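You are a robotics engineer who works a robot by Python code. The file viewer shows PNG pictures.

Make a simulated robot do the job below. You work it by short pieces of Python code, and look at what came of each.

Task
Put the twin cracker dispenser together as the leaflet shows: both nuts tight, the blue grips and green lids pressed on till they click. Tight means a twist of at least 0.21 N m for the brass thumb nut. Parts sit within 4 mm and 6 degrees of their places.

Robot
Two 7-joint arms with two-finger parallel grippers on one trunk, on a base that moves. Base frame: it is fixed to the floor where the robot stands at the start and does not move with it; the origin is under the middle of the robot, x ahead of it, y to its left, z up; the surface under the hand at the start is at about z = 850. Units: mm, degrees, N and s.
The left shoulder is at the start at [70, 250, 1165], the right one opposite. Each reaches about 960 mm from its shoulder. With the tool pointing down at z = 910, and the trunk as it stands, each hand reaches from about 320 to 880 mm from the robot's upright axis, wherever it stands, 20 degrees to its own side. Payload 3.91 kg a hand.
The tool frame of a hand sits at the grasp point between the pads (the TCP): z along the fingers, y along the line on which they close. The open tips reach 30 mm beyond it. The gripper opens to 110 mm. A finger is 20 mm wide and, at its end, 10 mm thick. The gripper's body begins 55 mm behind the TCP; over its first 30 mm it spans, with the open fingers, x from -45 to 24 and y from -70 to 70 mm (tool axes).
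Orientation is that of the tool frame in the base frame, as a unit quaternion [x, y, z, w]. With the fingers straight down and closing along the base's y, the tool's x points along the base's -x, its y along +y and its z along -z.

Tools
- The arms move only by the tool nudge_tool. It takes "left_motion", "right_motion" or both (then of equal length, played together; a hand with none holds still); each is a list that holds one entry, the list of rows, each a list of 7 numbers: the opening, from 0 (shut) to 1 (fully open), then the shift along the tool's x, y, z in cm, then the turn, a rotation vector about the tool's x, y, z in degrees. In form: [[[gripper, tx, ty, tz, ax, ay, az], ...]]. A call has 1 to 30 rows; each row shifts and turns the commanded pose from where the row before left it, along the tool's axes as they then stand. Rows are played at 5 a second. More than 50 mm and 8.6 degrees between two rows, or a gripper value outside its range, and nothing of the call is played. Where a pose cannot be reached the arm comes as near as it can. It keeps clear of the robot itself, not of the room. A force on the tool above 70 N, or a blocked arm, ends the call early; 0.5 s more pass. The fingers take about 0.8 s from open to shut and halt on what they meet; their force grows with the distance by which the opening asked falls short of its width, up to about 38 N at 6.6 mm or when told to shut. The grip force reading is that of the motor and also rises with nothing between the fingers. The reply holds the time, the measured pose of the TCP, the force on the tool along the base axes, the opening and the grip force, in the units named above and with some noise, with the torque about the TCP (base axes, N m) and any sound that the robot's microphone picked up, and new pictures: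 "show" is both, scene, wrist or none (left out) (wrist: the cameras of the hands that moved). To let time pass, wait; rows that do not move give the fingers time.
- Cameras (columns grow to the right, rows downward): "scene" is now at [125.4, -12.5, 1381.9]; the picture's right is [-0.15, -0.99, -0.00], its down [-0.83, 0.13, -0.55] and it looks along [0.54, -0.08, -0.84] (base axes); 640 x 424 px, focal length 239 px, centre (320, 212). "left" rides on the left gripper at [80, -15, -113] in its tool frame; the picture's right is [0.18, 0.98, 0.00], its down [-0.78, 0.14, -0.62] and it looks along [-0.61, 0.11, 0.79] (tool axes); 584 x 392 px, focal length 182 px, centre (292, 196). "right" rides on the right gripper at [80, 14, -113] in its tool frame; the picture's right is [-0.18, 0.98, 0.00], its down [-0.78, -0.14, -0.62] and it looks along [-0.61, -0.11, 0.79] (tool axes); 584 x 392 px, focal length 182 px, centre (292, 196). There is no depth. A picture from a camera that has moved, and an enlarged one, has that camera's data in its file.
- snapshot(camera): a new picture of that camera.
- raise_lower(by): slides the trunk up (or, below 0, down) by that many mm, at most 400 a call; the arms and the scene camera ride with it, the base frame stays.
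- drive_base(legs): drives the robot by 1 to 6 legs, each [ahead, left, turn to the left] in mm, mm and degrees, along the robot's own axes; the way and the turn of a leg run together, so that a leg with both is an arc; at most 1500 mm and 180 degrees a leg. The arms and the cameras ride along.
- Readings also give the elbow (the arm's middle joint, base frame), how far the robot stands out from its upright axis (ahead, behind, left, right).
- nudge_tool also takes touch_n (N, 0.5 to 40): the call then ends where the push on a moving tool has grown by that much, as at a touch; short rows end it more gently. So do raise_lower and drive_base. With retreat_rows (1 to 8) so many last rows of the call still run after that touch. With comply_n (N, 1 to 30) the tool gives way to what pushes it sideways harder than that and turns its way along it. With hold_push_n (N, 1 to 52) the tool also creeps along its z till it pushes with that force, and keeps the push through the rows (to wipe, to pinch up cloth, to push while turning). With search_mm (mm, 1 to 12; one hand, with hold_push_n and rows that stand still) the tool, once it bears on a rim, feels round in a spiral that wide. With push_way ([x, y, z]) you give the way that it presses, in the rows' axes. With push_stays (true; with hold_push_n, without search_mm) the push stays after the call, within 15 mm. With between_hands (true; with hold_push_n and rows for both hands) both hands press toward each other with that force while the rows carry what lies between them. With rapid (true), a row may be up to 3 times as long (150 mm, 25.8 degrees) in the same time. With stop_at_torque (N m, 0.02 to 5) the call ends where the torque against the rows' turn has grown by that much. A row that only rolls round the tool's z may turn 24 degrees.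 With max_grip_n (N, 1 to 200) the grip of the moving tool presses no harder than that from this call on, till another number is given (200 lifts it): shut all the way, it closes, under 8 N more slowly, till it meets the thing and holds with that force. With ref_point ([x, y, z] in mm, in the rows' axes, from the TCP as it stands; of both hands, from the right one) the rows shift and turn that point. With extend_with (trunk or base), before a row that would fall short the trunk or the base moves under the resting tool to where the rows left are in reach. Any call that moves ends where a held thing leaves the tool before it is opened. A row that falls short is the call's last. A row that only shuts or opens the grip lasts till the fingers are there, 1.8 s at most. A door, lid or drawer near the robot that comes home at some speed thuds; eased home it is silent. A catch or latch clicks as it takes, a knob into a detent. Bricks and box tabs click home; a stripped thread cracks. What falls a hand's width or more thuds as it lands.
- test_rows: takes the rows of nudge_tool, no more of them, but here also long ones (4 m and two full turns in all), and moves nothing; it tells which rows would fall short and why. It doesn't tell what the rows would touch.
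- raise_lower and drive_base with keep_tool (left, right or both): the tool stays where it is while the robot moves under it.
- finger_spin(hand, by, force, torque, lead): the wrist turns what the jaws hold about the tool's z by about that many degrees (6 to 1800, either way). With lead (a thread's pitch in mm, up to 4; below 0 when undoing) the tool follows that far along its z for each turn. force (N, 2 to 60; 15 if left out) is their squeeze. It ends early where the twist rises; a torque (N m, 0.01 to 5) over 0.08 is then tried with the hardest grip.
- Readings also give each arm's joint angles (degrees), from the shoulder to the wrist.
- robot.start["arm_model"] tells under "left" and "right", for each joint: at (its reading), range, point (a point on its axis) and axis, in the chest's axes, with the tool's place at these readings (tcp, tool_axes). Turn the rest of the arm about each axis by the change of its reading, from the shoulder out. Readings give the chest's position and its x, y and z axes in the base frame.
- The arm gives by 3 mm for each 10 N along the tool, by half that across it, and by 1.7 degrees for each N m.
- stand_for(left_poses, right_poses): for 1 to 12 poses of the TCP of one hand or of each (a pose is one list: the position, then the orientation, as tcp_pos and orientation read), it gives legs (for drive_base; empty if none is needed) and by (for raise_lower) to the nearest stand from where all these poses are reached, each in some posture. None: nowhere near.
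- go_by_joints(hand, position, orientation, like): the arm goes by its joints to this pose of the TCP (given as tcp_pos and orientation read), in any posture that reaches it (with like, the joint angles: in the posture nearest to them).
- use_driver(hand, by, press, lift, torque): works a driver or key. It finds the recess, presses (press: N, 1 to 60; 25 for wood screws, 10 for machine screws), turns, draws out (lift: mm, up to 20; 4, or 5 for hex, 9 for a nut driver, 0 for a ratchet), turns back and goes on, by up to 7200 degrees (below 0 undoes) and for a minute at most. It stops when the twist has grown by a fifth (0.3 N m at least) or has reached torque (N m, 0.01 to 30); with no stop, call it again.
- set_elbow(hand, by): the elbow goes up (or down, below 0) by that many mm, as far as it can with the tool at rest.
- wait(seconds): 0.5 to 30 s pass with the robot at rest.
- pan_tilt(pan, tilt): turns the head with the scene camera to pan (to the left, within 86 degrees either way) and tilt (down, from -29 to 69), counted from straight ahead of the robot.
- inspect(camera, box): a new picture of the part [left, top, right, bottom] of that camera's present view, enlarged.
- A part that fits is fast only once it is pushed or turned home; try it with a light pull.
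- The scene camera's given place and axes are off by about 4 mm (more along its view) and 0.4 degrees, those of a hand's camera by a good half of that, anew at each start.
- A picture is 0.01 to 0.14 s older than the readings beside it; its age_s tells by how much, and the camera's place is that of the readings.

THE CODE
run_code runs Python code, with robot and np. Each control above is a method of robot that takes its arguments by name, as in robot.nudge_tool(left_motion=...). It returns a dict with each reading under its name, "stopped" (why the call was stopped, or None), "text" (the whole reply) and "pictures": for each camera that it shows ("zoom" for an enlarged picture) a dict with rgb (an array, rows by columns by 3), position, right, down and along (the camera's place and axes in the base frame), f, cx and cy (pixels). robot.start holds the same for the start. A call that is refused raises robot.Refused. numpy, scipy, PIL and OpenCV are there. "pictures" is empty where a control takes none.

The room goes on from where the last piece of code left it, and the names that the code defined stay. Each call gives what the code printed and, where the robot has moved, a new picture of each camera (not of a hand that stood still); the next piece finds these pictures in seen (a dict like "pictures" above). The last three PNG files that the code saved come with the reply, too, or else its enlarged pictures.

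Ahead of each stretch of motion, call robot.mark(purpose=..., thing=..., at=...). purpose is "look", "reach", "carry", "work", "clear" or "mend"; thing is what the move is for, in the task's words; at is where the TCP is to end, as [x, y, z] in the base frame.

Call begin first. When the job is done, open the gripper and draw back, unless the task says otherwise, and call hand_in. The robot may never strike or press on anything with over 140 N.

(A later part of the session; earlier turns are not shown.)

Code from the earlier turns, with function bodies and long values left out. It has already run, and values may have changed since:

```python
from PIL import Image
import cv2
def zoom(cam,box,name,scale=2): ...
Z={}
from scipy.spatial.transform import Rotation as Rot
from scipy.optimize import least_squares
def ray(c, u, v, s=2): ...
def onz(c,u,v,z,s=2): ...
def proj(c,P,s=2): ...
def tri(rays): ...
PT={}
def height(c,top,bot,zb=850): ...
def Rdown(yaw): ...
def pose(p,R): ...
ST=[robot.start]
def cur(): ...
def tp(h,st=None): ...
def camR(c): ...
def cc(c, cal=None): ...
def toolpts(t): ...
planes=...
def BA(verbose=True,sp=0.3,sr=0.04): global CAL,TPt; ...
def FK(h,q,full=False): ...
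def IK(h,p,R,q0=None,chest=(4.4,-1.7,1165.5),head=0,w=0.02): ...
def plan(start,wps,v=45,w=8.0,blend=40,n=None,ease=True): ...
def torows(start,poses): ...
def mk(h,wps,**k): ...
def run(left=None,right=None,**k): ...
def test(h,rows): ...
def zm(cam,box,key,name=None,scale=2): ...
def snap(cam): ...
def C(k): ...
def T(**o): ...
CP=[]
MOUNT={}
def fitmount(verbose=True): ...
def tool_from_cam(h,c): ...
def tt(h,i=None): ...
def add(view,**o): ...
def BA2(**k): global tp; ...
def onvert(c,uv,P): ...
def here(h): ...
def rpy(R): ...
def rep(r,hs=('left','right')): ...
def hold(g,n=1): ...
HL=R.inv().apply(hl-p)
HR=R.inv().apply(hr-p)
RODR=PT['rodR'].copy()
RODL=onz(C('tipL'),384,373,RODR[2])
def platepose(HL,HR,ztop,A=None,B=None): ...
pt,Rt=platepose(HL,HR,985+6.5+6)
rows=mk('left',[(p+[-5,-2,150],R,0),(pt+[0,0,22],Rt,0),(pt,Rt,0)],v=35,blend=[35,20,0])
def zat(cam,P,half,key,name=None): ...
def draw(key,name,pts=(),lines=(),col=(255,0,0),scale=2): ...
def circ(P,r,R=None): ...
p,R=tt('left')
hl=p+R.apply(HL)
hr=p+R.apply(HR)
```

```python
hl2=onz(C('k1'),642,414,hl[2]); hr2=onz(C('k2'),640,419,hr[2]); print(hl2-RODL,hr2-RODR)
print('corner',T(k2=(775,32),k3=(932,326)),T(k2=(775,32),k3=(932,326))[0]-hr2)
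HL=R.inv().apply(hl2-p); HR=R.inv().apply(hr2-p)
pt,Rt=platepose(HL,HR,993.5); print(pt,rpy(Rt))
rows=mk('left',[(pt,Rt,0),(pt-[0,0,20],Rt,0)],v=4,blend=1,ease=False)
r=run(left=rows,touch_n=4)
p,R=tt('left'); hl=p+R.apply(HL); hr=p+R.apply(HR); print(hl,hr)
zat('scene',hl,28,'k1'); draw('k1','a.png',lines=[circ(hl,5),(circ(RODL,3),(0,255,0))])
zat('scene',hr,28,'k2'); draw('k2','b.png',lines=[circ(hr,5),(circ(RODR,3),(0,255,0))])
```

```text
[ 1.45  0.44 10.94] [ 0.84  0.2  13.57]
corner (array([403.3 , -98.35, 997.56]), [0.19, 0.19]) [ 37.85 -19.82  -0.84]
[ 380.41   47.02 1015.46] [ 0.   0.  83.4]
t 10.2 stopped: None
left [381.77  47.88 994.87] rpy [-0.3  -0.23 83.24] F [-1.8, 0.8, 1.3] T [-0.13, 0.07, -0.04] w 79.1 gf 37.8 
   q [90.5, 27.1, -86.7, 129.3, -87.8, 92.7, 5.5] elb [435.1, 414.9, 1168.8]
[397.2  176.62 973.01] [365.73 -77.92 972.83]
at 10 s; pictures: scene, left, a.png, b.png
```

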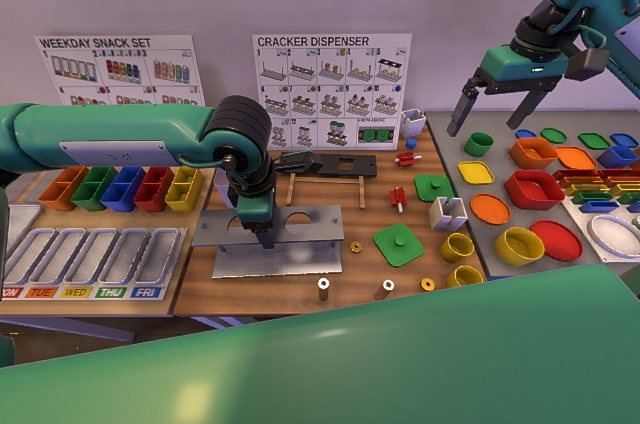

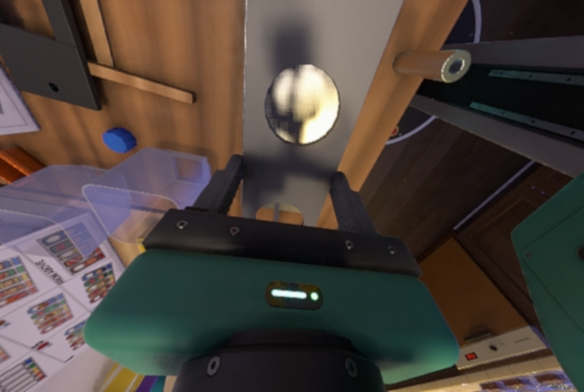

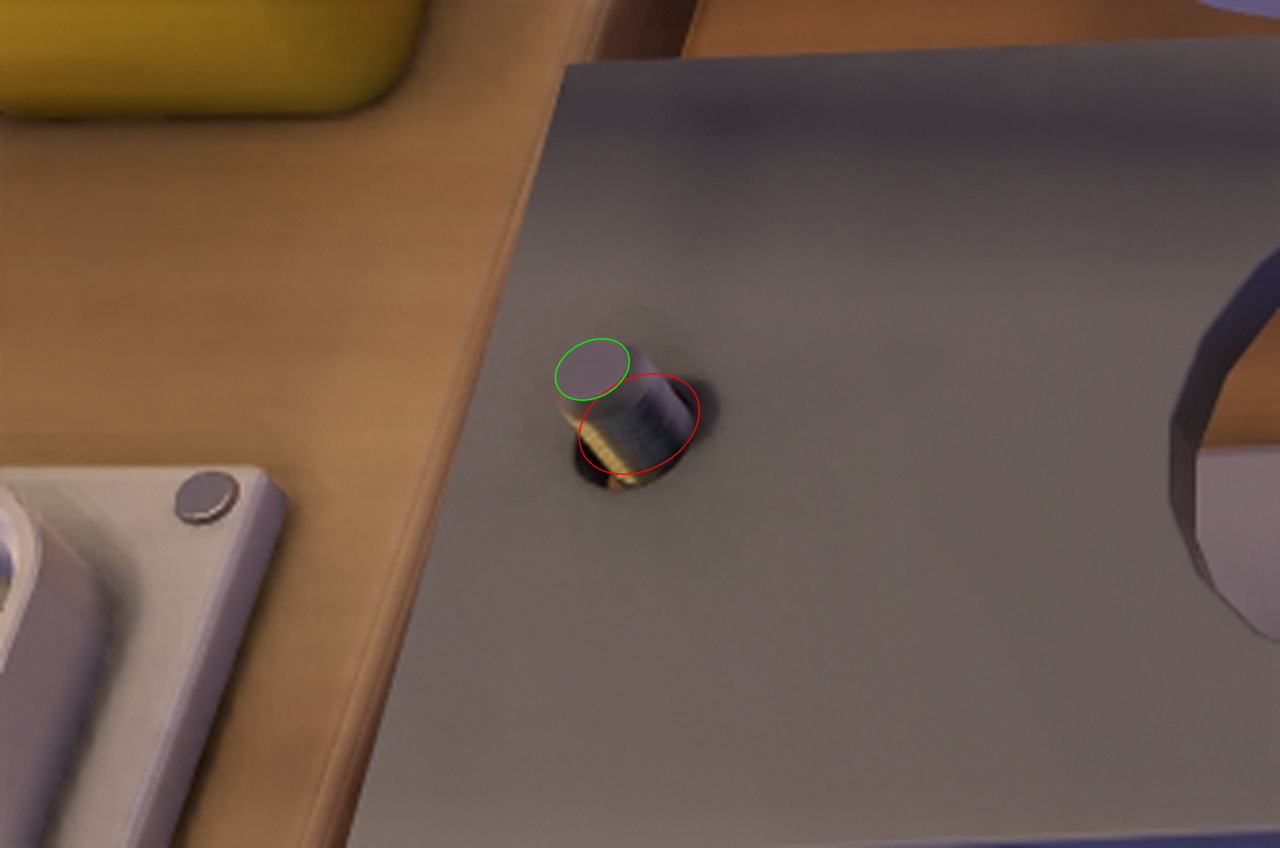

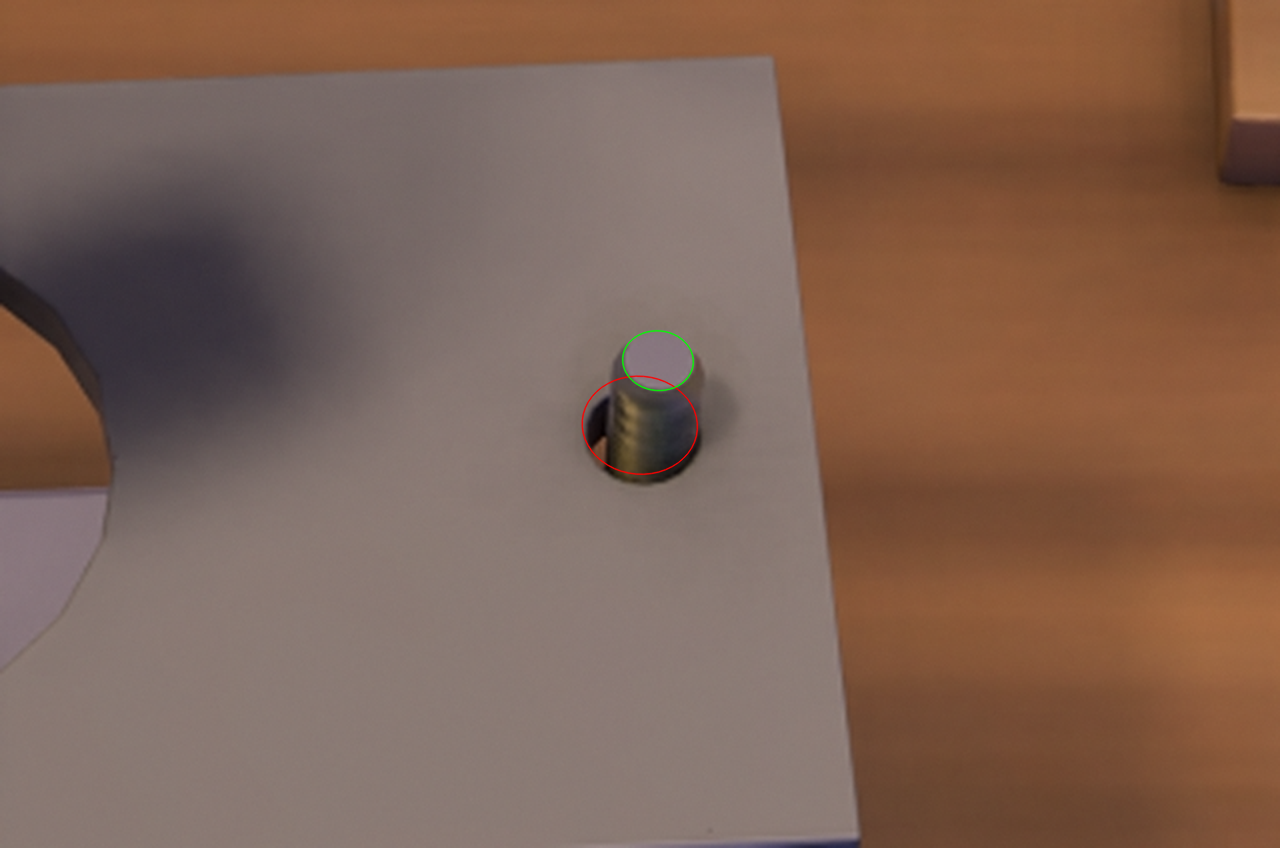

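```python
rows=mk('left',[(np.array([380.7,47.4,975]),Rdown(83.3),0),(np.array([380.7,47.4,897]),Rdown(83.3),0)],v=18,blend=5)
r=run(left=rows)
```

```text
t 11.9 stopped: None
left [379.36  46.34 898.65] rpy [-0.43 -0.74 83.23] F [4.6, 0.2, 3.7] T [0.56, -0.3, 0.0] w 79.1 gf 37.7 
   q [81.6, 26.7, -95.3, 128.1, -102.1, 88.2, 5.4] elb [431.1, 412.4, 1110.5]
at 12 s; pictures: scene, left
```

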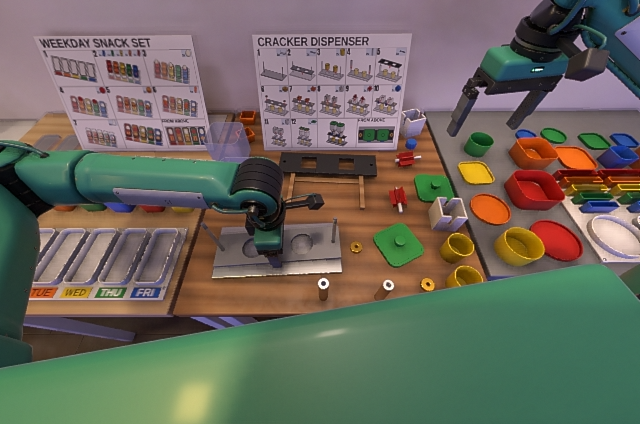

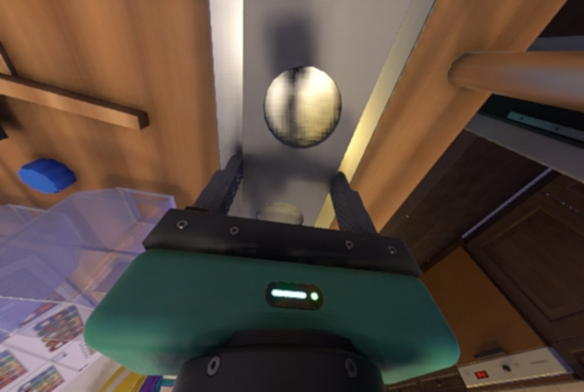

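```python
p,R=tt('left')
rows=torows((p,R),[(p+[1.2,0.4,-2],R,0),(p+[1.4,0.4,-4.5],R,0),(p+[1.4,0.4,-6.0],R,0)])
r=run(left=rows,touch_n=6)
zm('scene',[195,205,355,300],'k1','a.png')
```

```text
t 13.0 stopped: None
left [379.66  47.37 892.37] rpy [-0.15 -0.77 83.2 ] F [-0.1, -0.7, 2.8] T [0.52, -0.25, -0.02] w 79.1 gf 37.9 
   q [82.3, 26.7, -96.6, 127.7, -101.8, 87.0, 5.1] elb [436.4, 410.6, 1112.4]
at 13 s; pictures: scene, left, a.png
```

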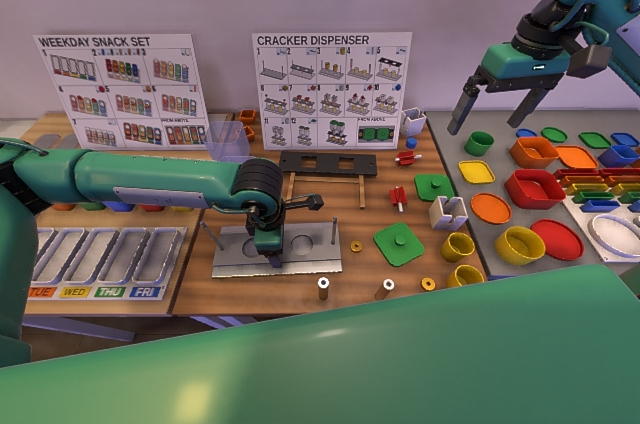

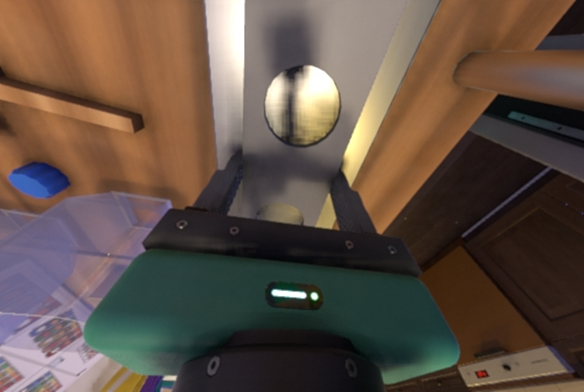

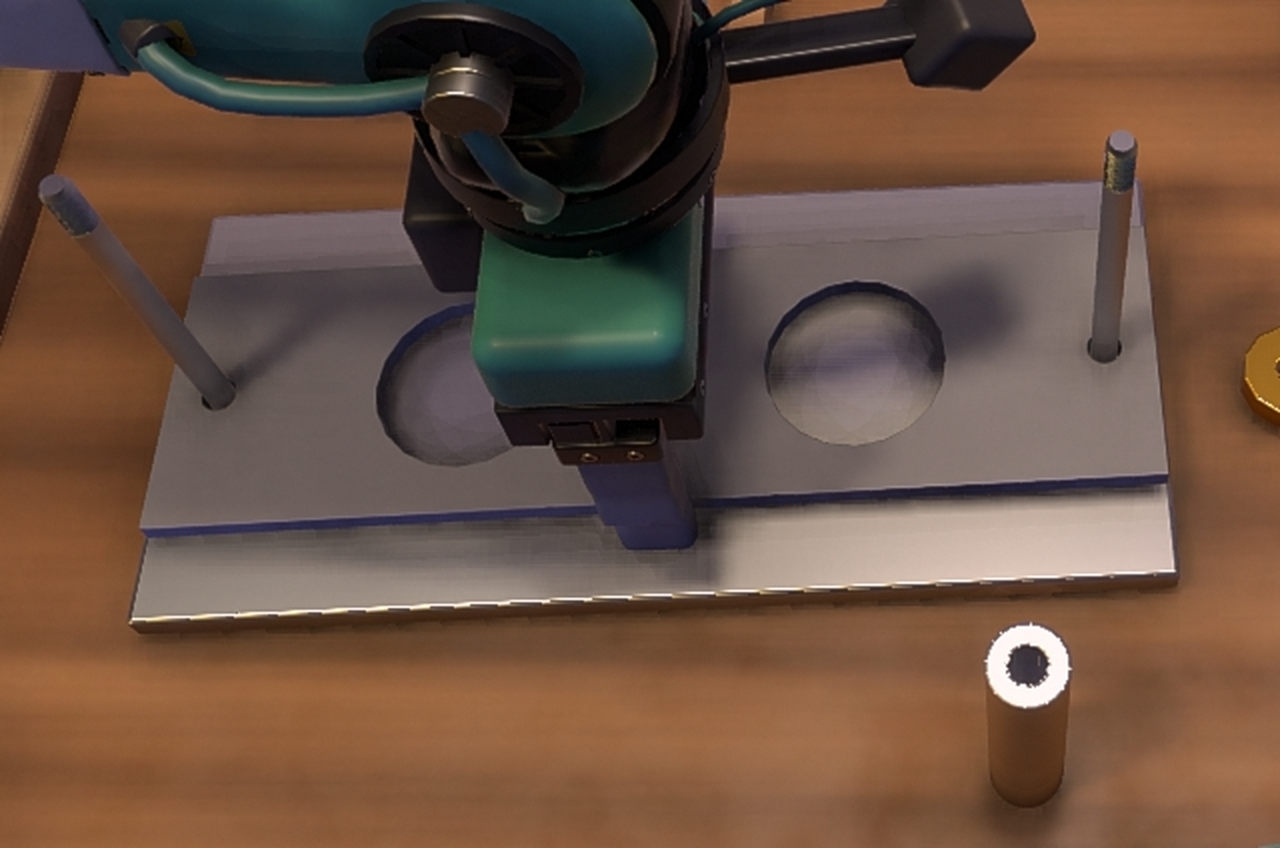

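```python
QN={'left':[85,27,-90,110,-92,90,0],'right':[85,27,-90,110,-92,90,0]}
def ev(h,p,R,dx,dy,dz,head=0):
    q,e,m,j,el=IK(h,p,R,q0=QN[h],chest=(4+dx,-2+dy,1165.5+dz),head=head)
    return (f"{m:4.0f}j{j+1}" if e<1 else f"X{e:4.0f} ")
G={'cup1':('right',(311,-358,915),-96),'cup2':('right',(238,-355,915),-96),'cupL':('right',(386,100,925),-96),'cupR':('right',(374,-3,925),-96),
'sp1':('left',(257,-37,945),84),'sp2':('right',(237,-156,945),-96),'spL':('left',(395,175,1090),84),'spR':('right',(365,-79,1090),-96),
'blkL':('left',(626,-114,892),77),'blkR':('right',(626,-114,892),-103),'blkTopL':('left',(380,48,1030),83),
'nut2':('right',(243,-265,885),-96),'nut1':('right',(352,-133,885),-96),'nutL':('right',(395,175,1010),-96),
'ch1':('left',(812,127,890),20),'ch2':('left',(880,120,890),0),'chR':('left',(374,-3,1000),0),
'h1':('right',(393,-370,920),-14),'h2':('right',(750,-414,920),-80),'hL':('right',(386,100,1040),-6),
'hopL':('left',(386,100,1150),84),'lidL':('right',(386,100,1190),-96),'lidR':('right',(374,-3,1190),-96)}
S=[(0,0,0),(0,0,120),(0,0,200),(-80,0,100),(-120,0,0),(80,0,100),(110,0,100),(110,0,0),(110,0,200)]
print(' '*8,S)
for k,(h,p,y) in G.items(): print(f"{k:8s}",'     '.join(ev(h,p,Rdown(y),*s) for s in S))
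```

```text
[(0, 0, 0), (0, 0, 120), (0, 0, 200), (-80, 0, 100), (-120, 0, 0), (80, 0, 100), (110, 0, 100), (110, 0, 0), (110, 0, 200)]
cup1     X   4         7j4       16j4       16j4       17j4     X  19      X  33      X  66         6j4
cup2     X  48      X   7         8j4        6j4        6j4     X  51      X  60      X  98         0j5
cupL       25j6       27j2       27j2       28j2       27j6       25j2       23j2       21j2       25j2
cupR       20j4       25j4       32j4       32j6       27j6       15j4       12j4        7j4       21j4
sp1        11j4       16j4       23j4       23j4       24j4        9j4        8j4        3j4       16j4
sp2      X  56      X  24         4j4        3j4        4j4     X  69      X  79      X 110      X  19 
spL        12j4        9j4       11j4       23j4       24j6     X  14      X  33      X  16      X  23 
spR        14j4       10j4       12j4       23j4       24j6     X   1      X  16         0j4     X   7 
blkL       21j2       19j2       15j2        8j2     X   1        24j2       25j2       26j2       23j2
blkR       31j6       40j6       46j2       39j6       31j6       38j6       38j6       30j6       45j3
blkTopL    16j4       16j4       20j4       27j6       25j6        5j4        2j4        2j4        7j4
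nut2     X  56      X   3        10j4        7j4        5j4     X  54      X  66      X 120      X   5 
nut1        7j4       16j4       24j4       25j4       26j4        4j4        1j4     X  34        13j4
nutL       17j2       17j2       18j2       18j2       17j2       14j2       12j2       12j2       14j2
ch1        26j4     X   6      X  24      X  56      X  71        40j6       40j6       32j6       39j2
ch2      X  37      X  52      X  70      X 104      X 120        13j7       24j7       28j7       12j7
chR        20j4       22j4       26j4       31j6       25j6       11j4        8j4        7j4       14j4
h1         12j4       18j4       26j4       29j4       31j6        6j4        2j4     X  18        13j4
h2         29j6       39j6       34j4     X  15      X  32        40j6       40j6       30j6       50j6
hL         25j6       27j2       26j2       27j6       25j6       23j2       21j2       21j2       23j2
hopL       19j4       13j4       12j4       25j6       24j6        2j4     X   8         5j4     X  14 
lidL       24j6       25j6       25j6       25j6       24j6       24j2       23j2       25j2       21j2
lidR       24j6       21j4       19j4       25j6       24j6       12j4        9j4       17j4        6j4
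at 13 s; pictures: none, as the robot has not moved
```

```python
S=[(0,0,260),(-50,0,200),(-80,0,170),(-100,0,150),(-130,0,120),(-100,-50,150)]
print(' '*8,S)
G['sp2L']=('left',(237,-156,945),84);G['sp1R']=('right',(257,-37,945),-96);G['spLR']=('right',(395,175,1090),-96);G['sp2up']=('right',(237,-156,1090),-96);G['cup2up']=('right',(238,-355,1020),-60);G['nut2up']=('right',(243,-265,1040),-96)
for k in ['cup1','cup2','cup2up','cupL','sp1','sp1R','sp2','sp2up','sp2L','spL','spLR','spR','blkL','blkR','nut2','nut2up','nutL']:
    h,p,y=G[k]; print(f"{k:8s}",'       '.join(ev(h,p,Rdown(y),*s) for s in S))
fitmount()
for i in range(len(ST)):
    p,R=tt('left',i); pr,Rr=tp('left',ST[i]); ch=np.array(ST[i]['chest position']); A=np.array(ST[i]['chest axes']).T
    P,Rt=FK('left',ST[i]['left_joint angles'])
    print(i,p,rpy(R),'read-true',pr-p,'FK-true',A@P+ch-p,'chest',ch,A[:,2]*1000)
```

```text
[(0, 0, 260), (-50, 0, 200), (-80, 0, 170), (-100, 0, 150), (-130, 0, 120), (-100, -50, 150)]
cup1       23j4         21j4         22j4         23j4         25j4         21j4
cup2       17j4         13j4         13j4         13j4         14j4         11j4
cup2up      3j4          2j4          3j4          5j4          8j4          3j4
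cupL       26j2         27j2         27j2         27j2         27j2         21j2
sp1        29j4         27j4         28j4         28j4         30j4         23j4
sp1R       22j4         19j4         20j4         21j4         22j4         26j4
sp2        12j4          9j4          9j4         10j4         11j4         13j4
sp2up    X  26        X  17        X   5           1j4          6j4          5j4
sp2L       18j2         18j2         19j2         19j2         20j2         25j2
spL        14j4         19j4         23j4         26j4         25j6         25j4
spLR       17j2         18j2         18j2         18j2         17j2         10j2
spR        16j4         20j4         23j4         26j6         25j6         26j6
blkL       10j2          6j2       X   3        X  10        X  22           9j2
blkR       42j2         40j2         38j2         37j2         33j2         31j2
nut2       13j5         15j4         14j4         14j4         15j4         15j4
nut2up   X  12        X  11        X   2           2j4          5j4          2j4
nutL       18j2         18j2         18j2         18j2         17j2         10j2
left [  80.44  -14.79 -112.98   -0.23    0.06    0.46] rms 0.8315251835835639
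right [  80.04   14.   -113.04    1.1    -0.     -0.93] rms 0.030565281961337173
0 [ 573.24   72.67 1139.1 ] [ 0.04 -0.05 -0.  ] read-true [-0.04 -0.17  1.  ] FK-true [-3.87  1.3   3.76] chest [   4.4   -1.7 1165.5] [   3.7   -1.1 1000. ]
1 [521.01 -86.57 954.72] [ 0.18  0.03 77.09] read-true [ 0.09 -1.63  0.78] FK-true [-3.34 -0.59  4.32] chest [   3.8   -2.7 1165.6] [   3.6   -1.7 1000. ]
2 [521.29 -91.1  891.75] [-0.2  -0.13 77.45] read-true [-0.99  0.3   0.65] FK-true [-4.24  0.09  3.86] chest [   4.    -2.7 1165.6] [   3.7   -1.7 1000. ]
3 [521.45 -91.56 891.88] [-0.18 -0.15 77.46] read-true [-0.95  0.26  0.72] FK-true [-3.89  0.55  4.42] chest [   3.7   -2.8 1165.6] [   3.5   -1.8 1000. ]
4 [ 382.14   48.1  1018.96] [ 0.2   0.43 83.35] read-true [ 1.36 -0.2   0.14] FK-true [-3.26 -0.06  2.46] chest [   4.7   -2.1 1166.2] [   3.7   -1.3 1000. ]
5 [382.25  48.51 994.8 ] [-0.33 -0.19 83.32] read-true [-2.55  0.69  0.4 ] FK-true [-4.79  0.26  3.03] chest [   4.2   -2.  1166.3] [   3.3   -1.2 1000. ]
6 [379.85  46.97 898.59] [-0.46 -0.7  83.31] read-true [ 0.95  0.93 -0.49] FK-true [-2.75  0.24  2.96] chest [   4.6   -2.2 1166.3] [   3.6   -1.4 1000. ]
7 [380.15  48.   892.3 ] [-0.18 -0.73 83.28] read-true [0.25 0.3  0.5 ] FK-true [-4.72  0.59  0.84] chest [   2.    -1.5 1161.7] [   3.1   -1.3 1000. ]
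at 13 s; pictures: none, as the robot has not moved
```

```python
c=snap('left'); print(c['position'],c['along']*1000,[ (x['position'],x['along']*1000) for h,i,x in CP if h=='left' and i==7])
r=robot.snapshot(camera='left'); print(r['text'],r['taken'])
print(seen['left']['position'],seen['scene']['position'] if 'scene' in seen else None) if 'left' in seen else print(seen.keys())
for i in range(len(ST)):
    pr,Rr=tp('left',ST[i]); p,R=tt('left',i); print(i,pr,rpy(Rr),rpy(R),ST[i]['left_wrist_force'])
```

```text
[ 384.9  -35.  1004.3] [ -35.   623.8 -780.8] [(array([ 384.9,  -35. , 1004.3]), array([ -35. ,  623.8, -780.8]))]
taken 
[ 384.9  -35.  1004.3] [ 124.5  -12.7 1379.8]
0 [ 573.2   72.5 1140.1] [ 0.11 -0.11 -0.  ] [ 0.04 -0.05 -0.  ] [0.0, -0.2, 0.5]
1 [521.1 -88.2 955.5] [ 0.16  0.02 76.93] [ 0.18  0.03 77.09] [0.0, -0.2, -0.4]
2 [520.3 -90.8 892.4] [-0.23 -0.11 77.5 ] [-0.2  -0.13 77.45] [-0.2, -0.8, 0.1]
3 [520.5 -91.3 892.6] [-0.23 -0.11 77.5 ] [-0.18 -0.15 77.46] [0.2, 0.7, 1.8]
4 [ 383.5   47.9 1019.1] [ 0.14  0.33 83.27] [ 0.2   0.43 83.35] [0.6, 0.4, -1.2]
5 [379.7  49.2 995.2] [-0.39 -0.27 83.35] [-0.33 -0.19 83.32] [-1.8, 0.8, 1.3]
6 [380.8  47.9 898.1] [-0.45 -0.68 83.36] [-0.46 -0.7  83.31] [4.6, 0.2, 3.7]
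7 [380.4  48.3 892.8] [-0.05 -0.57 83.35] [-0.18 -0.73 83.28] [-0.1, -0.7, 2.8]
at 13 s; pictures: none, as the robot has not moved
```

```python
robot.mark(purpose="clear",thing="grey plate",at=[250.,47.,1017.])
r=run(left=hold(0.87))
r=robot.raise_lower(by=125); ST.append(r); rep(r)
robot.mark(purpose="reach",thing="yellow cups",at=[311.,-358.,915.])
r=robot.drive_base(legs=[[-130,0,0]]); ST.append(r); rep(r)
print(r['robot x, y, heading'],r['chest position'],r['chest axes'],r['stands out'])
```

```text
t 14.0 stopped: None
left [380.93  47.79 891.77] rpy [ 0.03 -0.81 83.29] F [0.3, 0.1, -0.6] T [0.02, 0.04, 0.0] w 96.3 gf 0.0 
   q [82.3, 26.5, -96.5, 127.6, -101.6, 87.2, 5.1] elb [435.4, 411.8, 1113.6]
t 16.1 stopped: None
left [ 382.08   47.51 1016.45] rpy [ 0.06 -0.86 83.15] F [-1.0, 0.6, 0.5] T [0.0, -0.03, 0.01] w 96.3 gf 0.1 
   q [82.0, 26.5, -96.6, 127.5, -101.9, 87.2, 5.0] elb [433.3, 408.4, 1235.3]
right [ 446.97 -367.92 1242.65] rpy [ 0.17  0.27 -0.18] F [0.0, -0.6, -0.4] T [-0.04, 0.04, 0.0] w 110.0 gf 0.0 
   q [80.4, 69.5, -53.4, 120.6, -78.3, 115.2, -127.4] elb [224.1, -617.9, 1277.4]
t 18.0 stopped: None
left [ 251.83   46.01 1017.31] rpy [ 0.   -0.92 83.15] F [-0.1, 0.0, 0.4] T [-0.03, 0.01, 0.02] w 96.3 gf 0.0 
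   q [82.0, 26.6, -96.5, 127.5, -101.9, 87.2, 5.0] elb [304.4, 411.9, 1238.3]
right [ 316.27 -368.88 1243.19] rpy [ 0.22  0.23 -0.08] F [0.1, -0.2, 0.3] T [0.0, 0.04, -0.03] w 110.0 gf 0.1 
   q [80.4, 69.5, -53.4, 120.5, -78.3, 115.2, -127.4] elb [93.8, -619.6, 1272.0]
[-131.0, -1.8, -0.2] [-126.4, -1.0, 1289.6] [[1.0, -0.0014, -0.0035], [0.0014, 1.0, 0.0012], [0.0035, -0.0012, 1.0]] [508.0, 290.0, 478.0, 702.0]
at 18 s; pictures: scene, right, left
```

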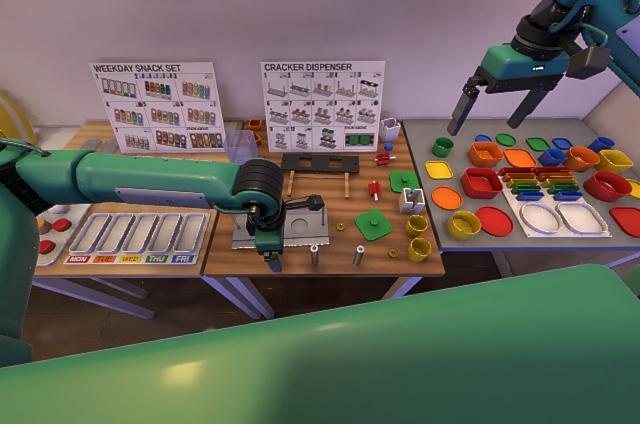

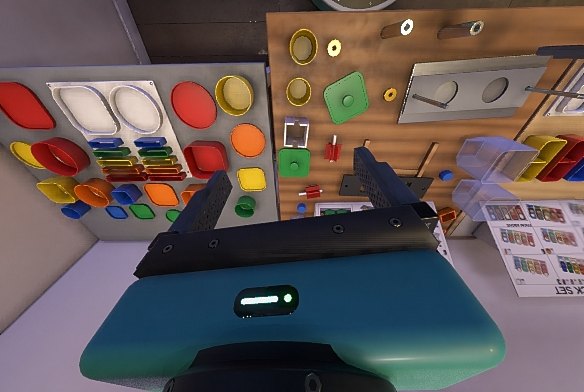

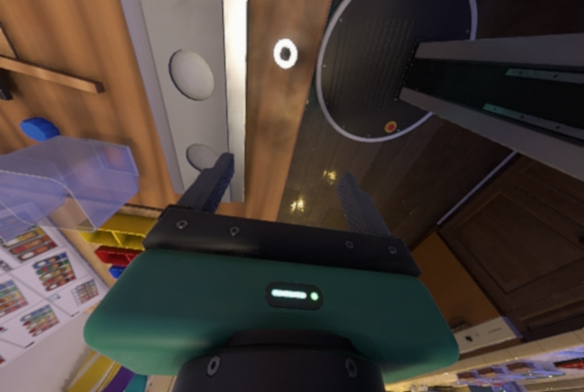

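```python
zm('scene',[300,185,440,278],'s10a','a.png')
zm('right',[270,5,425,155],'r10a','b.png')
zm('right',[385,5,555,130],'r10b','c.png')
```

```text
at 18 s; pictures: a.png, b.png, c.png
```

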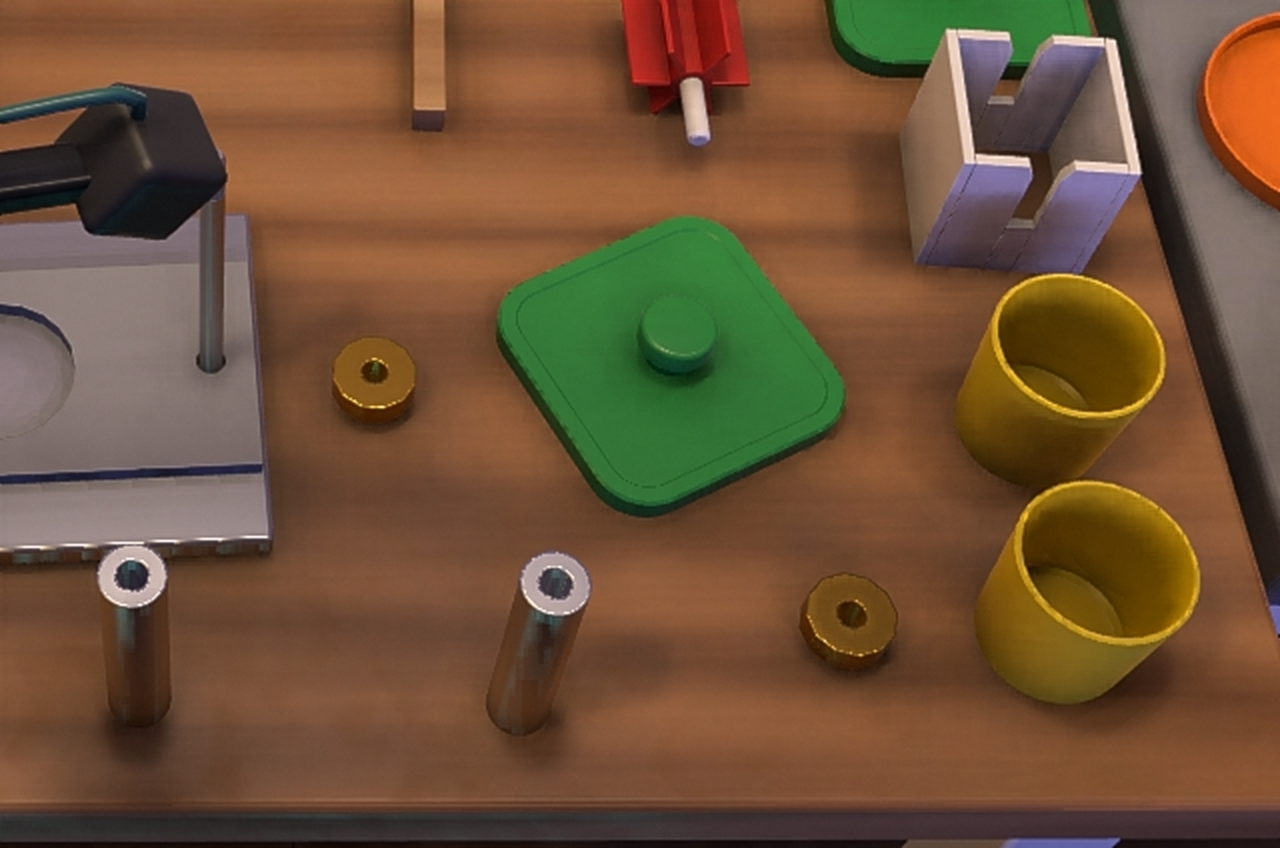

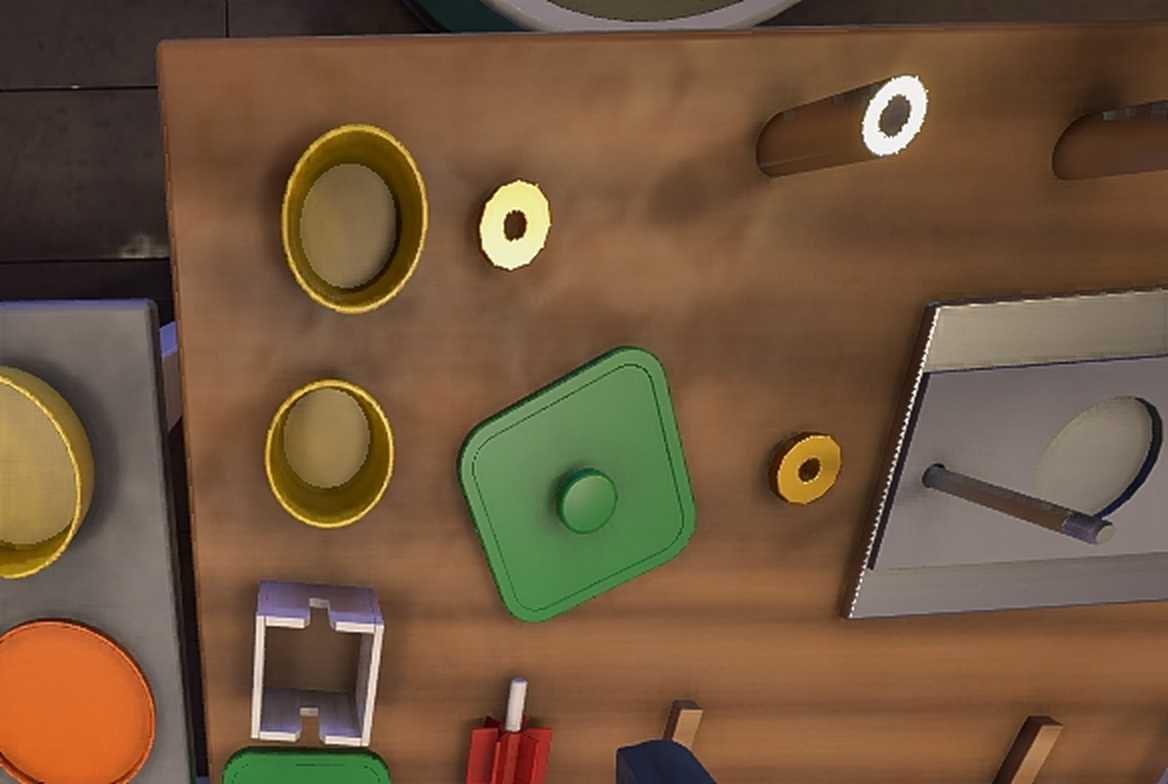

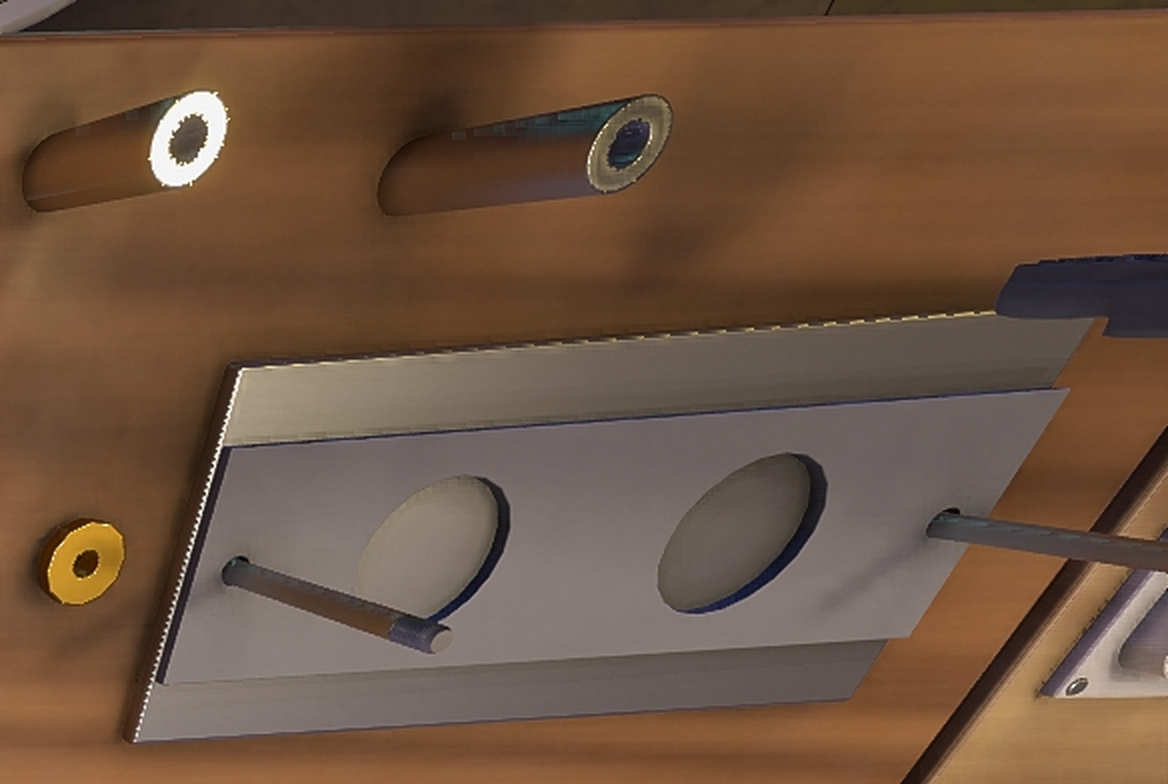

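```python
add('s10a',nut1=(374,370),nut2=(852,613),sp1=(132,575),sp2=(555,583),lid1=(678,327),h1a=(947,29),h1b=(1116,39),h1c=(1141,174),h1d=(962,163),base_nr=(270,540),base_fr=(247,215))
add('r10a',nut1=(809,468),nut2=(515,225),sp2=(895,115),lid1=(589,502),h1a=(370,746),h1b=(251,738),h1c=(256,614),h1d=(384,625),rodR=(1104,533),base_nr=(936,305),base_fr=(849,617))
add('r10b',sp1=(630,143),rodR=(442,639))
add('front',nut2=(1092,417),sp2=(757,422)); add('right',lid1=(484,403)); add('R4',lid1=(832,112))
planes+= [['sp1','sp2'],['nut1','nut2']]
def fitmount(verbose=True):
    for h,t0 in (('left',[80,-15,-113]),('right',[80,14,-113])):
        L=[(tp(h,ST[i]),c) for hh,i,c in CP if hh==h]
        Rm=Rot.concatenate([R.inv()*camR(c) for (p,R),c in L]).mean()
        ts=np.array([(camR(c)*Rm.inv()).inv().apply(np.array(c['position'])-p) for (p,R),c in L])
        w=len(L)/1.0; t=(ts.mean(0)*w+np.array(t0)/0.09)/(w+1/0.09)
        MOUNT[h]=(t,Rm,np.zeros(3))
        if verbose: print(h,t,len(L),ts.mean(0),ts.std(0))
fitmount()
D=BA2(sp=0.15,sr=0.015)
for k in ['rodR','sp1','sp2','nut1','nut2','lid1','h1a','h1b','h1c','h1d','base_fr','base_nr','b_lh','b_rh']: print(k,PT[k])
RODR=PT['rodR'].copy(); RODL=onz(C('tipL'),384,373,RODR[2]); print(RODL,np.linalg.norm(RODL-RODR))
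from scipy.ndimage import map_coordinates, gaussian_filter
def efit(model,x0,keys,free=None,rng=(8,5,3,2),prior=None,verbose=True,sig=1.0):
    """model(x,cam)-> list of (N,3) polylines (dense); fits edges in the views"""
    x=np.array(x0,float); free=list(range(len(x))) if free is None else free
    cams={k:C(k) for k in keys}
    ims={k:[gaussian_filter(Z[k]['rgb'][...,j].astype(float),sig) for j in range(3)] for k in keys}
    def pts(x,k):
        P=[];N=[]
        for L in model(x,cams[k]):
            q=proj(cams[k],L,1); t=np.gradient(q,axis=0); t/=np.linalg.norm(t,axis=1)[:,None]+1e-9
            P.append(q);N.append(np.stack([-t[:,1],t[:,0]],1))
        return np.vstack(P),np.vstack(N)
    for rg in rng:
        tg={}
        for k in keys:
            q,n=pts(x,k); s=np.arange(-rg-1,rg+1.01,.25); H,W=ims[k][0].shape
            S=q[:,None]+n[:,None]*s[None,:,None]
            I=np.stack([map_coordinates(im,[S[...,1]-.5,S[...,0]-.5],order=1,mode='nearest') for im in ims[k]],-1)
            g=np.linalg.norm(I[:,8:]-I[:,:-8],axis=-1) if False else np.linalg.norm(I[:,6:-2]-I[:,2:-6],axis=-1)
            ss=s[4:-4]; g2=g*np.exp(-.5*(ss/(rg*1.2))**2); j=g2.argmax(1); gm=g[np.arange(len(j)),j]
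            ok=(q[:,0]>3)&(q[:,0]<W-3)&(q[:,1]>3)&(q[:,1]<H-3)&(gm>3)&(j>0)&(j<len(ss)-1)
            tg[k]=(q+n*ss[j][:,None],n,ok*np.minimum(1,gm/12))
        def f(y):
            xx=x.copy();xx[free]=y; o=[]
            for k in keys:
                q,_=pts(xx,k); t,n,w=tg[k]; o.append(((q-t)*n).sum(1)*w)
            if prior is not None: o.append((xx-np.array(x0))/np.array(prior))
            return np.concatenate(o)
        s=least_squares(f,x[free],loss='cauchy',f_scale=max(.5,rg/5)); x[free]=s.x
    if verbose: print(x,'med',np.median(np.abs(s.fun)).round(2))
    return x
def mcirc(x,c=None): return [circ(x[:3],x[3])]
def multi(name,items,scale=2):
    """items: list of (key,lines,box or None) crops side by side"""
    out=[]
    for key,lines in items:
        c=C(key); src=Z[key]['rgb']; q=np.vstack([proj(c,np.array(L[0] if isinstance(L,tuple) else L),1) for L in lines]); m=(q.min(0)+q.max(0))/2; hw=max(30,(q.max(0)-q.min(0)).max()*.7)
        S=420; k=S/(2*hw); M=np.array([[k,0,(hw-m[0]+.5)*k-.5],[0,k,(hw-m[1]+.5)*k-.5]])
        im=cv2.warpAffine(src,M,(S,S),flags=cv2.INTER_CUBIC)
        for L in lines:
            cl=(255,0,0)
            if isinstance(L,tuple): L,cl=L
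            qq=(proj(c,np.array(L),1)-m+hw)*k-.5; cv2.polylines(im,[np.round(qq*16).astype(np.int32)],False,cl,1,cv2.LINE_AA,4)
        out.append(im)
    rows=[np.hstack(out[i:i+3]+[np.zeros_like(out[0])]*((3-len(out[i:i+3])) if len(out)>3 else 0)) for i in range(0,len(out),3)]
    Image.fromarray(np.vstack(rows)).save(name)
c1=T(s10a=(1079,346),r10a=(330,453))[0]; c2=T(s10a=(1107,563),r10a=(355,219))[0]; print(c1,c2)
cup1=efit(mcirc,[*c1,27],['s10a','r10a','right'],rng=(4,3,2)); cup2=efit(mcirc,[*c2,27],['s10a','r10a'],rng=(4,3,2))
multi('a.png',[(k,mcirc(cup1)+[(circ([cup1[0],cup1[1],850.5],24.5),(0,0,255))]) for k in ['s10a','r10a','right']]+[(k,mcirc(cup2)+[(circ([cup2[0],cup2[1],850.5],24.5),(0,0,255))]) for k in ['s10a','r10a']])
```

```text
left [  80.18  -15.1  -112.79] 11 [  80.36  -15.2  -112.58] [0.67 1.09 0.46]
right [  80.19   13.93 -112.99] 4 [  80.71   13.74 -112.97] [0.37 0.25 1.3 ]
scene [-0.98  2.92  4.38  0.48  0.08  0.76] sd [0.55 0.68 0.73 0.06 0.04 0.04]
left [ 4.14 -1.52 -4.45  0.19 -0.13 -0.15] sd [0.14 0.47 0.65 0.06 0.05 0.05]
right [ 3.62  0.35  2.29  0.25 -0.11  0.  ] sd [0.12 0.47 0.66 0.06 0.04 0.05]
tool [ 23.64 -64.53  45.97  25.22   9.31  56.18  29.89] rms 0.625098542329545
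big [(('bi_n', 'L1'), array([-0.2, -3.4]))]
Dmax [0.13 0.19 0.1  0.   0.01 0.  ]
rodR [364.97 -78.79 985.05]
sp1 [257.22 -37.17 940.2 ]
sp2 [ 235.   -153.78  940.07]
nut1 [ 352.8  -132.86  865.32]
nut2 [ 241.08 -261.65  865.3 ]
lid1 [ 345.14 -234.4   877.02]
h1a [ 427.54 -348.77  911.5 ]
h1b [ 413.53 -404.58  911.42]
h1c [ 357.67 -390.13  911.46]
h1d [ 372.05 -334.25  911.43]
base_fr [ 426.14 -101.98  861.14]
base_nr [299.48 -87.18 861.14]
b_lh [655.03  10.72 871.37]
b_rh [ 597.85 -238.98  871.35]
[395.72 175.47 985.05] 256.1119567582799
[ 301.42 -347.38  905.5 ] [ 228.88 -326.65  904.53]
[ 302.62 -348.08  904.45   26.92] med 0.26
[ 229.71 -328.    904.97   25.86] med 0.28
at 18 s; pictures: a.png
```

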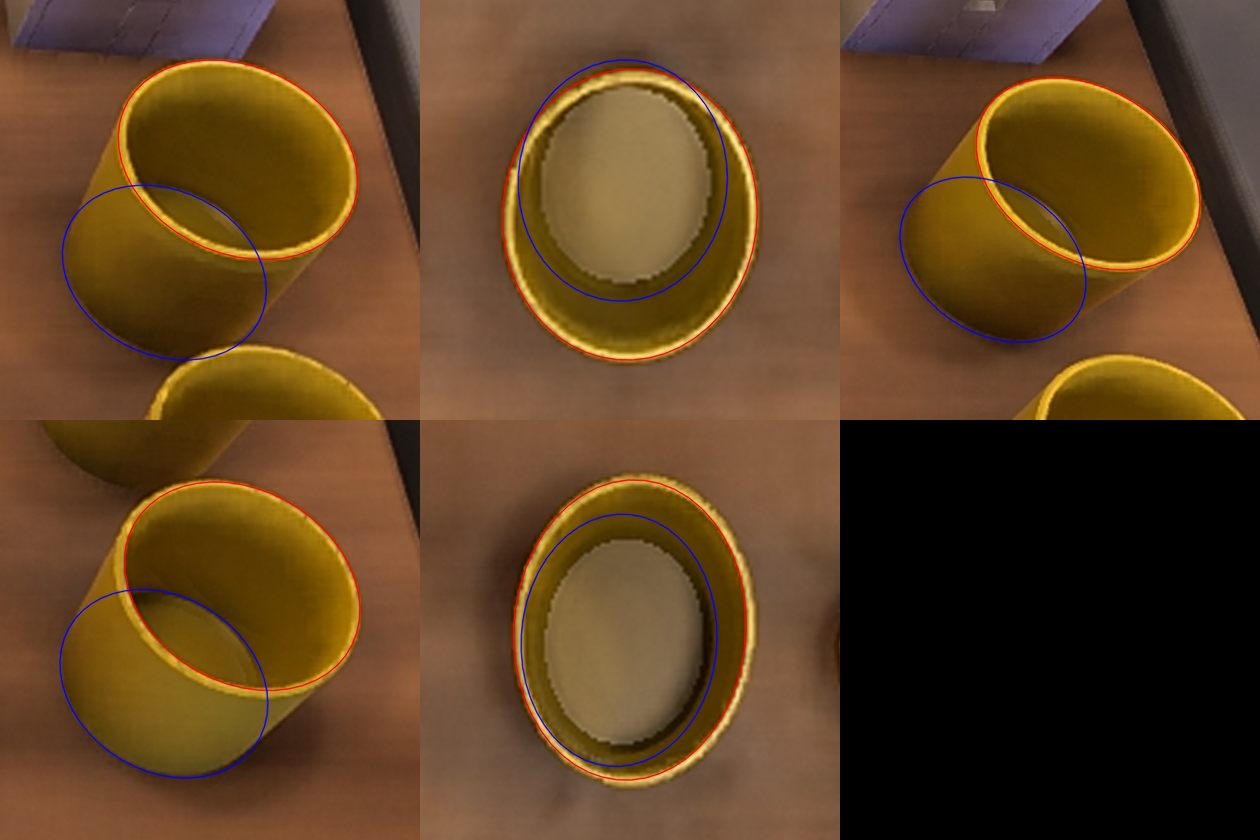

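```python
def mring(x,c=None): return [circ(x[:3],x[3]),circ(x[:3],x[4])]
cup1=efit(mring,[302.2,-347.7,905,27,25],['s10a','r10a','right'],rng=(2,1.5,1.5),sig=.6); cup2=efit(mring,[229.5,-327.3,905,27,25],['s10a','r10a'],rng=(2,1.5,1.5),sig=.6)
zm('left',[130,20,330,190],'l10a')
zm('scene',[230,200,340,273],'s10b')
AC=(RODL+RODR)/2; ay=np.degrees(np.arctan2(*(RODL-RODR)[[1,0]])); U=(RODL-RODR)/np.linalg.norm(RODL-RODR); V=np.array([U[1],-U[0],0]); print(AC,ay,U,V)
hR=efit(mcirc,[*(AC-52*U)[:2],867.5,26],['r10b','l10a','s10b'],rng=(5,3,2)); hL=efit(mcirc,[*(AC+52*U)[:2],867.5,26],['r10b','l10a'],rng=(5,3,2),free=[0,1,3])
print((hR[:3]-AC)@U,(hR[:3]-AC)@V,(hL[:3]-AC)@U,(hL[:3]-AC)@V)
multi('a.png',[(k,mcirc(hR)) for k in ['r10b','l10a','s10b']]+[(k,mcirc(hL)) for k in ['r10b','l10a']]+[('s10a',mring(cup2))])
for y in (-10,-30,-50):
  test('right',mk('right',[(np.array([*cup1[:2],960]),Rdown(y),.7),(np.array([*cup1[:2],910]),Rdown(y),.7),(np.array([*cup1[:2],1020]),Rdown(y),.7),(np.array([*hL[:2],1030]),Rdown(-97),.7),(np.array([*hL[:2],925]),Rdown(-97),.7)],v=70,w=12))
```

```text
[ 302.65 -348.01  904.7    26.88   25.13] med 0.25
[ 229.84 -327.04  904.37   26.78   25.17] med 0.24
[380.34  48.34 985.05] 83.10386844987697 [ 0.12  0.99 -0.  ] [ 0.99 -0.12  0.  ]
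[372.7   -6.99 868.8   26.1 ] med 0.21
[388.69 103.01 867.5   26.28] med 0.08
-55.84432404460022 -0.9386396035122123 55.27002454686629 1.7250658390590003
right 17 rows: every row is in reach
right 16 rows: every row is in reach
right 16 rows: every row is in reach
at 18 s; pictures: scene, a.png
```

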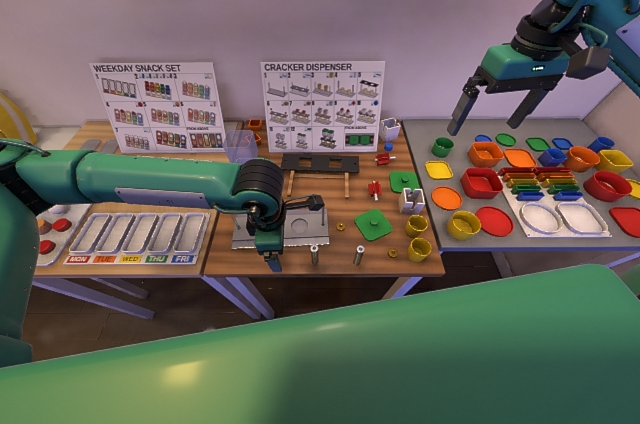

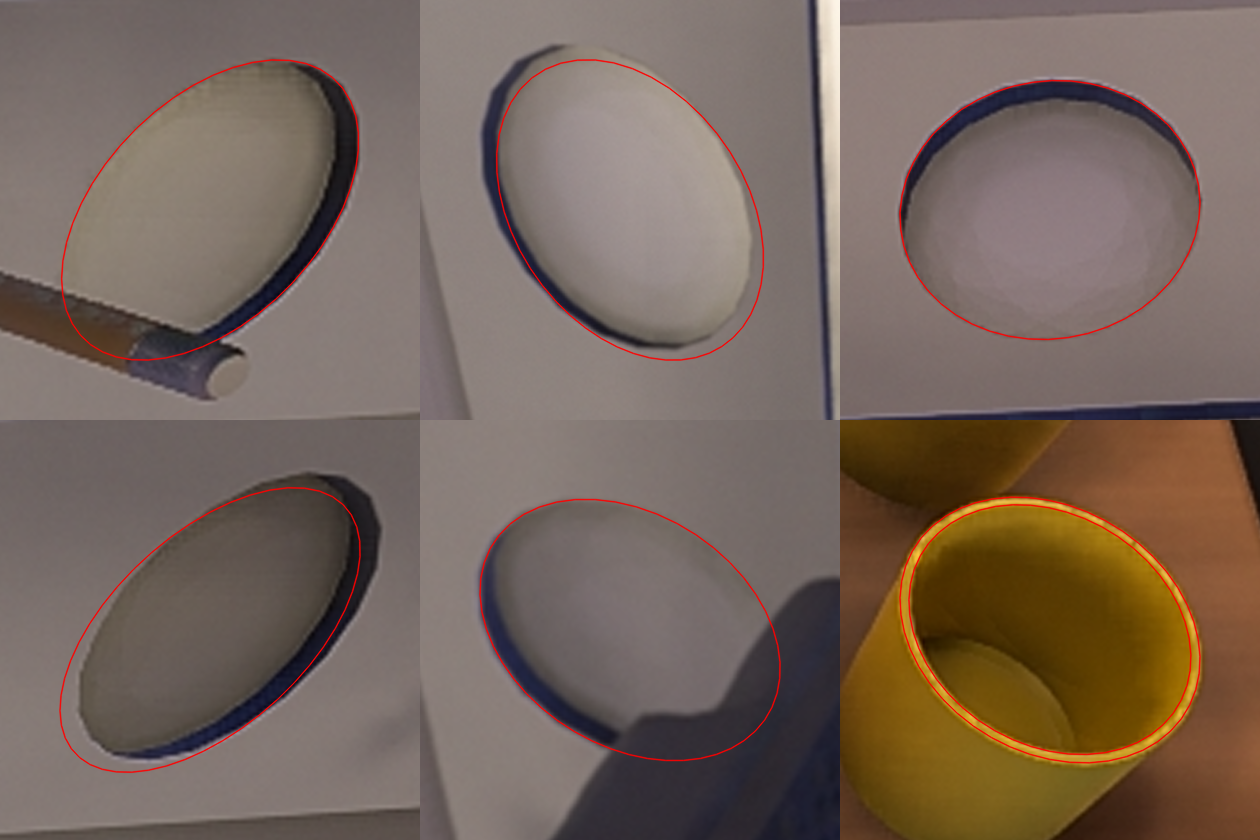

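```python
zm('left',[0,0,330,220],'l10b'); draw('l10b','a.png',pts=[PT['sp1']],lines=[circ(PT['sp1'],9),circ(hR[:3],26)])
zm('left',[255,25,315,80],'l10c'); x=efit(mring,[*PT['sp1'],9,4.8],['l10c'],free=[0,1,3,4],rng=(20,10,5,3)); print(x[:3]-PT['sp1'])
zm('scene',[245,165,335,280],'s10c'); p,R=tt('left')
def fingers(h,w=None,st=None):
    p,R=tt(h,st); w=(w or ST[-1 if st is None else st][h+'_gripper_width'])/2; L=[]
    for s in (1,-1):
        L.append(p+R.apply([[-10,s*w,-40],[-10,s*w,30],[10,s*w,30],[10,s*w,-40]])); L.append(p+R.apply([[-10,s*w,30],[-10,s*(w+10),30],[10,s*(w+10),30],[10,s*w,30]]))
    return L
draw('s10c','b.png',lines=fingers('left'))
zm('right',[520,20,584,80],'r10c'); draw('r10c','c.png',lines=fingers('left'))
print(cur()['left_tcp_pos'],p,ST[-2]['left_tcp_pos'],tt('left',len(ST)-2)[0])
```

```text
[259.22 -39.02 940.2    9.35   5.13] med 0.31
[ 1.99 -1.86  0.  ]
[250.7, 46.6, 1017.1] [ 251.49   45.85 1017.55] [380.8, 46.7, 1016.9] [ 381.74   47.35 1016.69]
at 18 s; pictures: a.png, b.png, c.png
```

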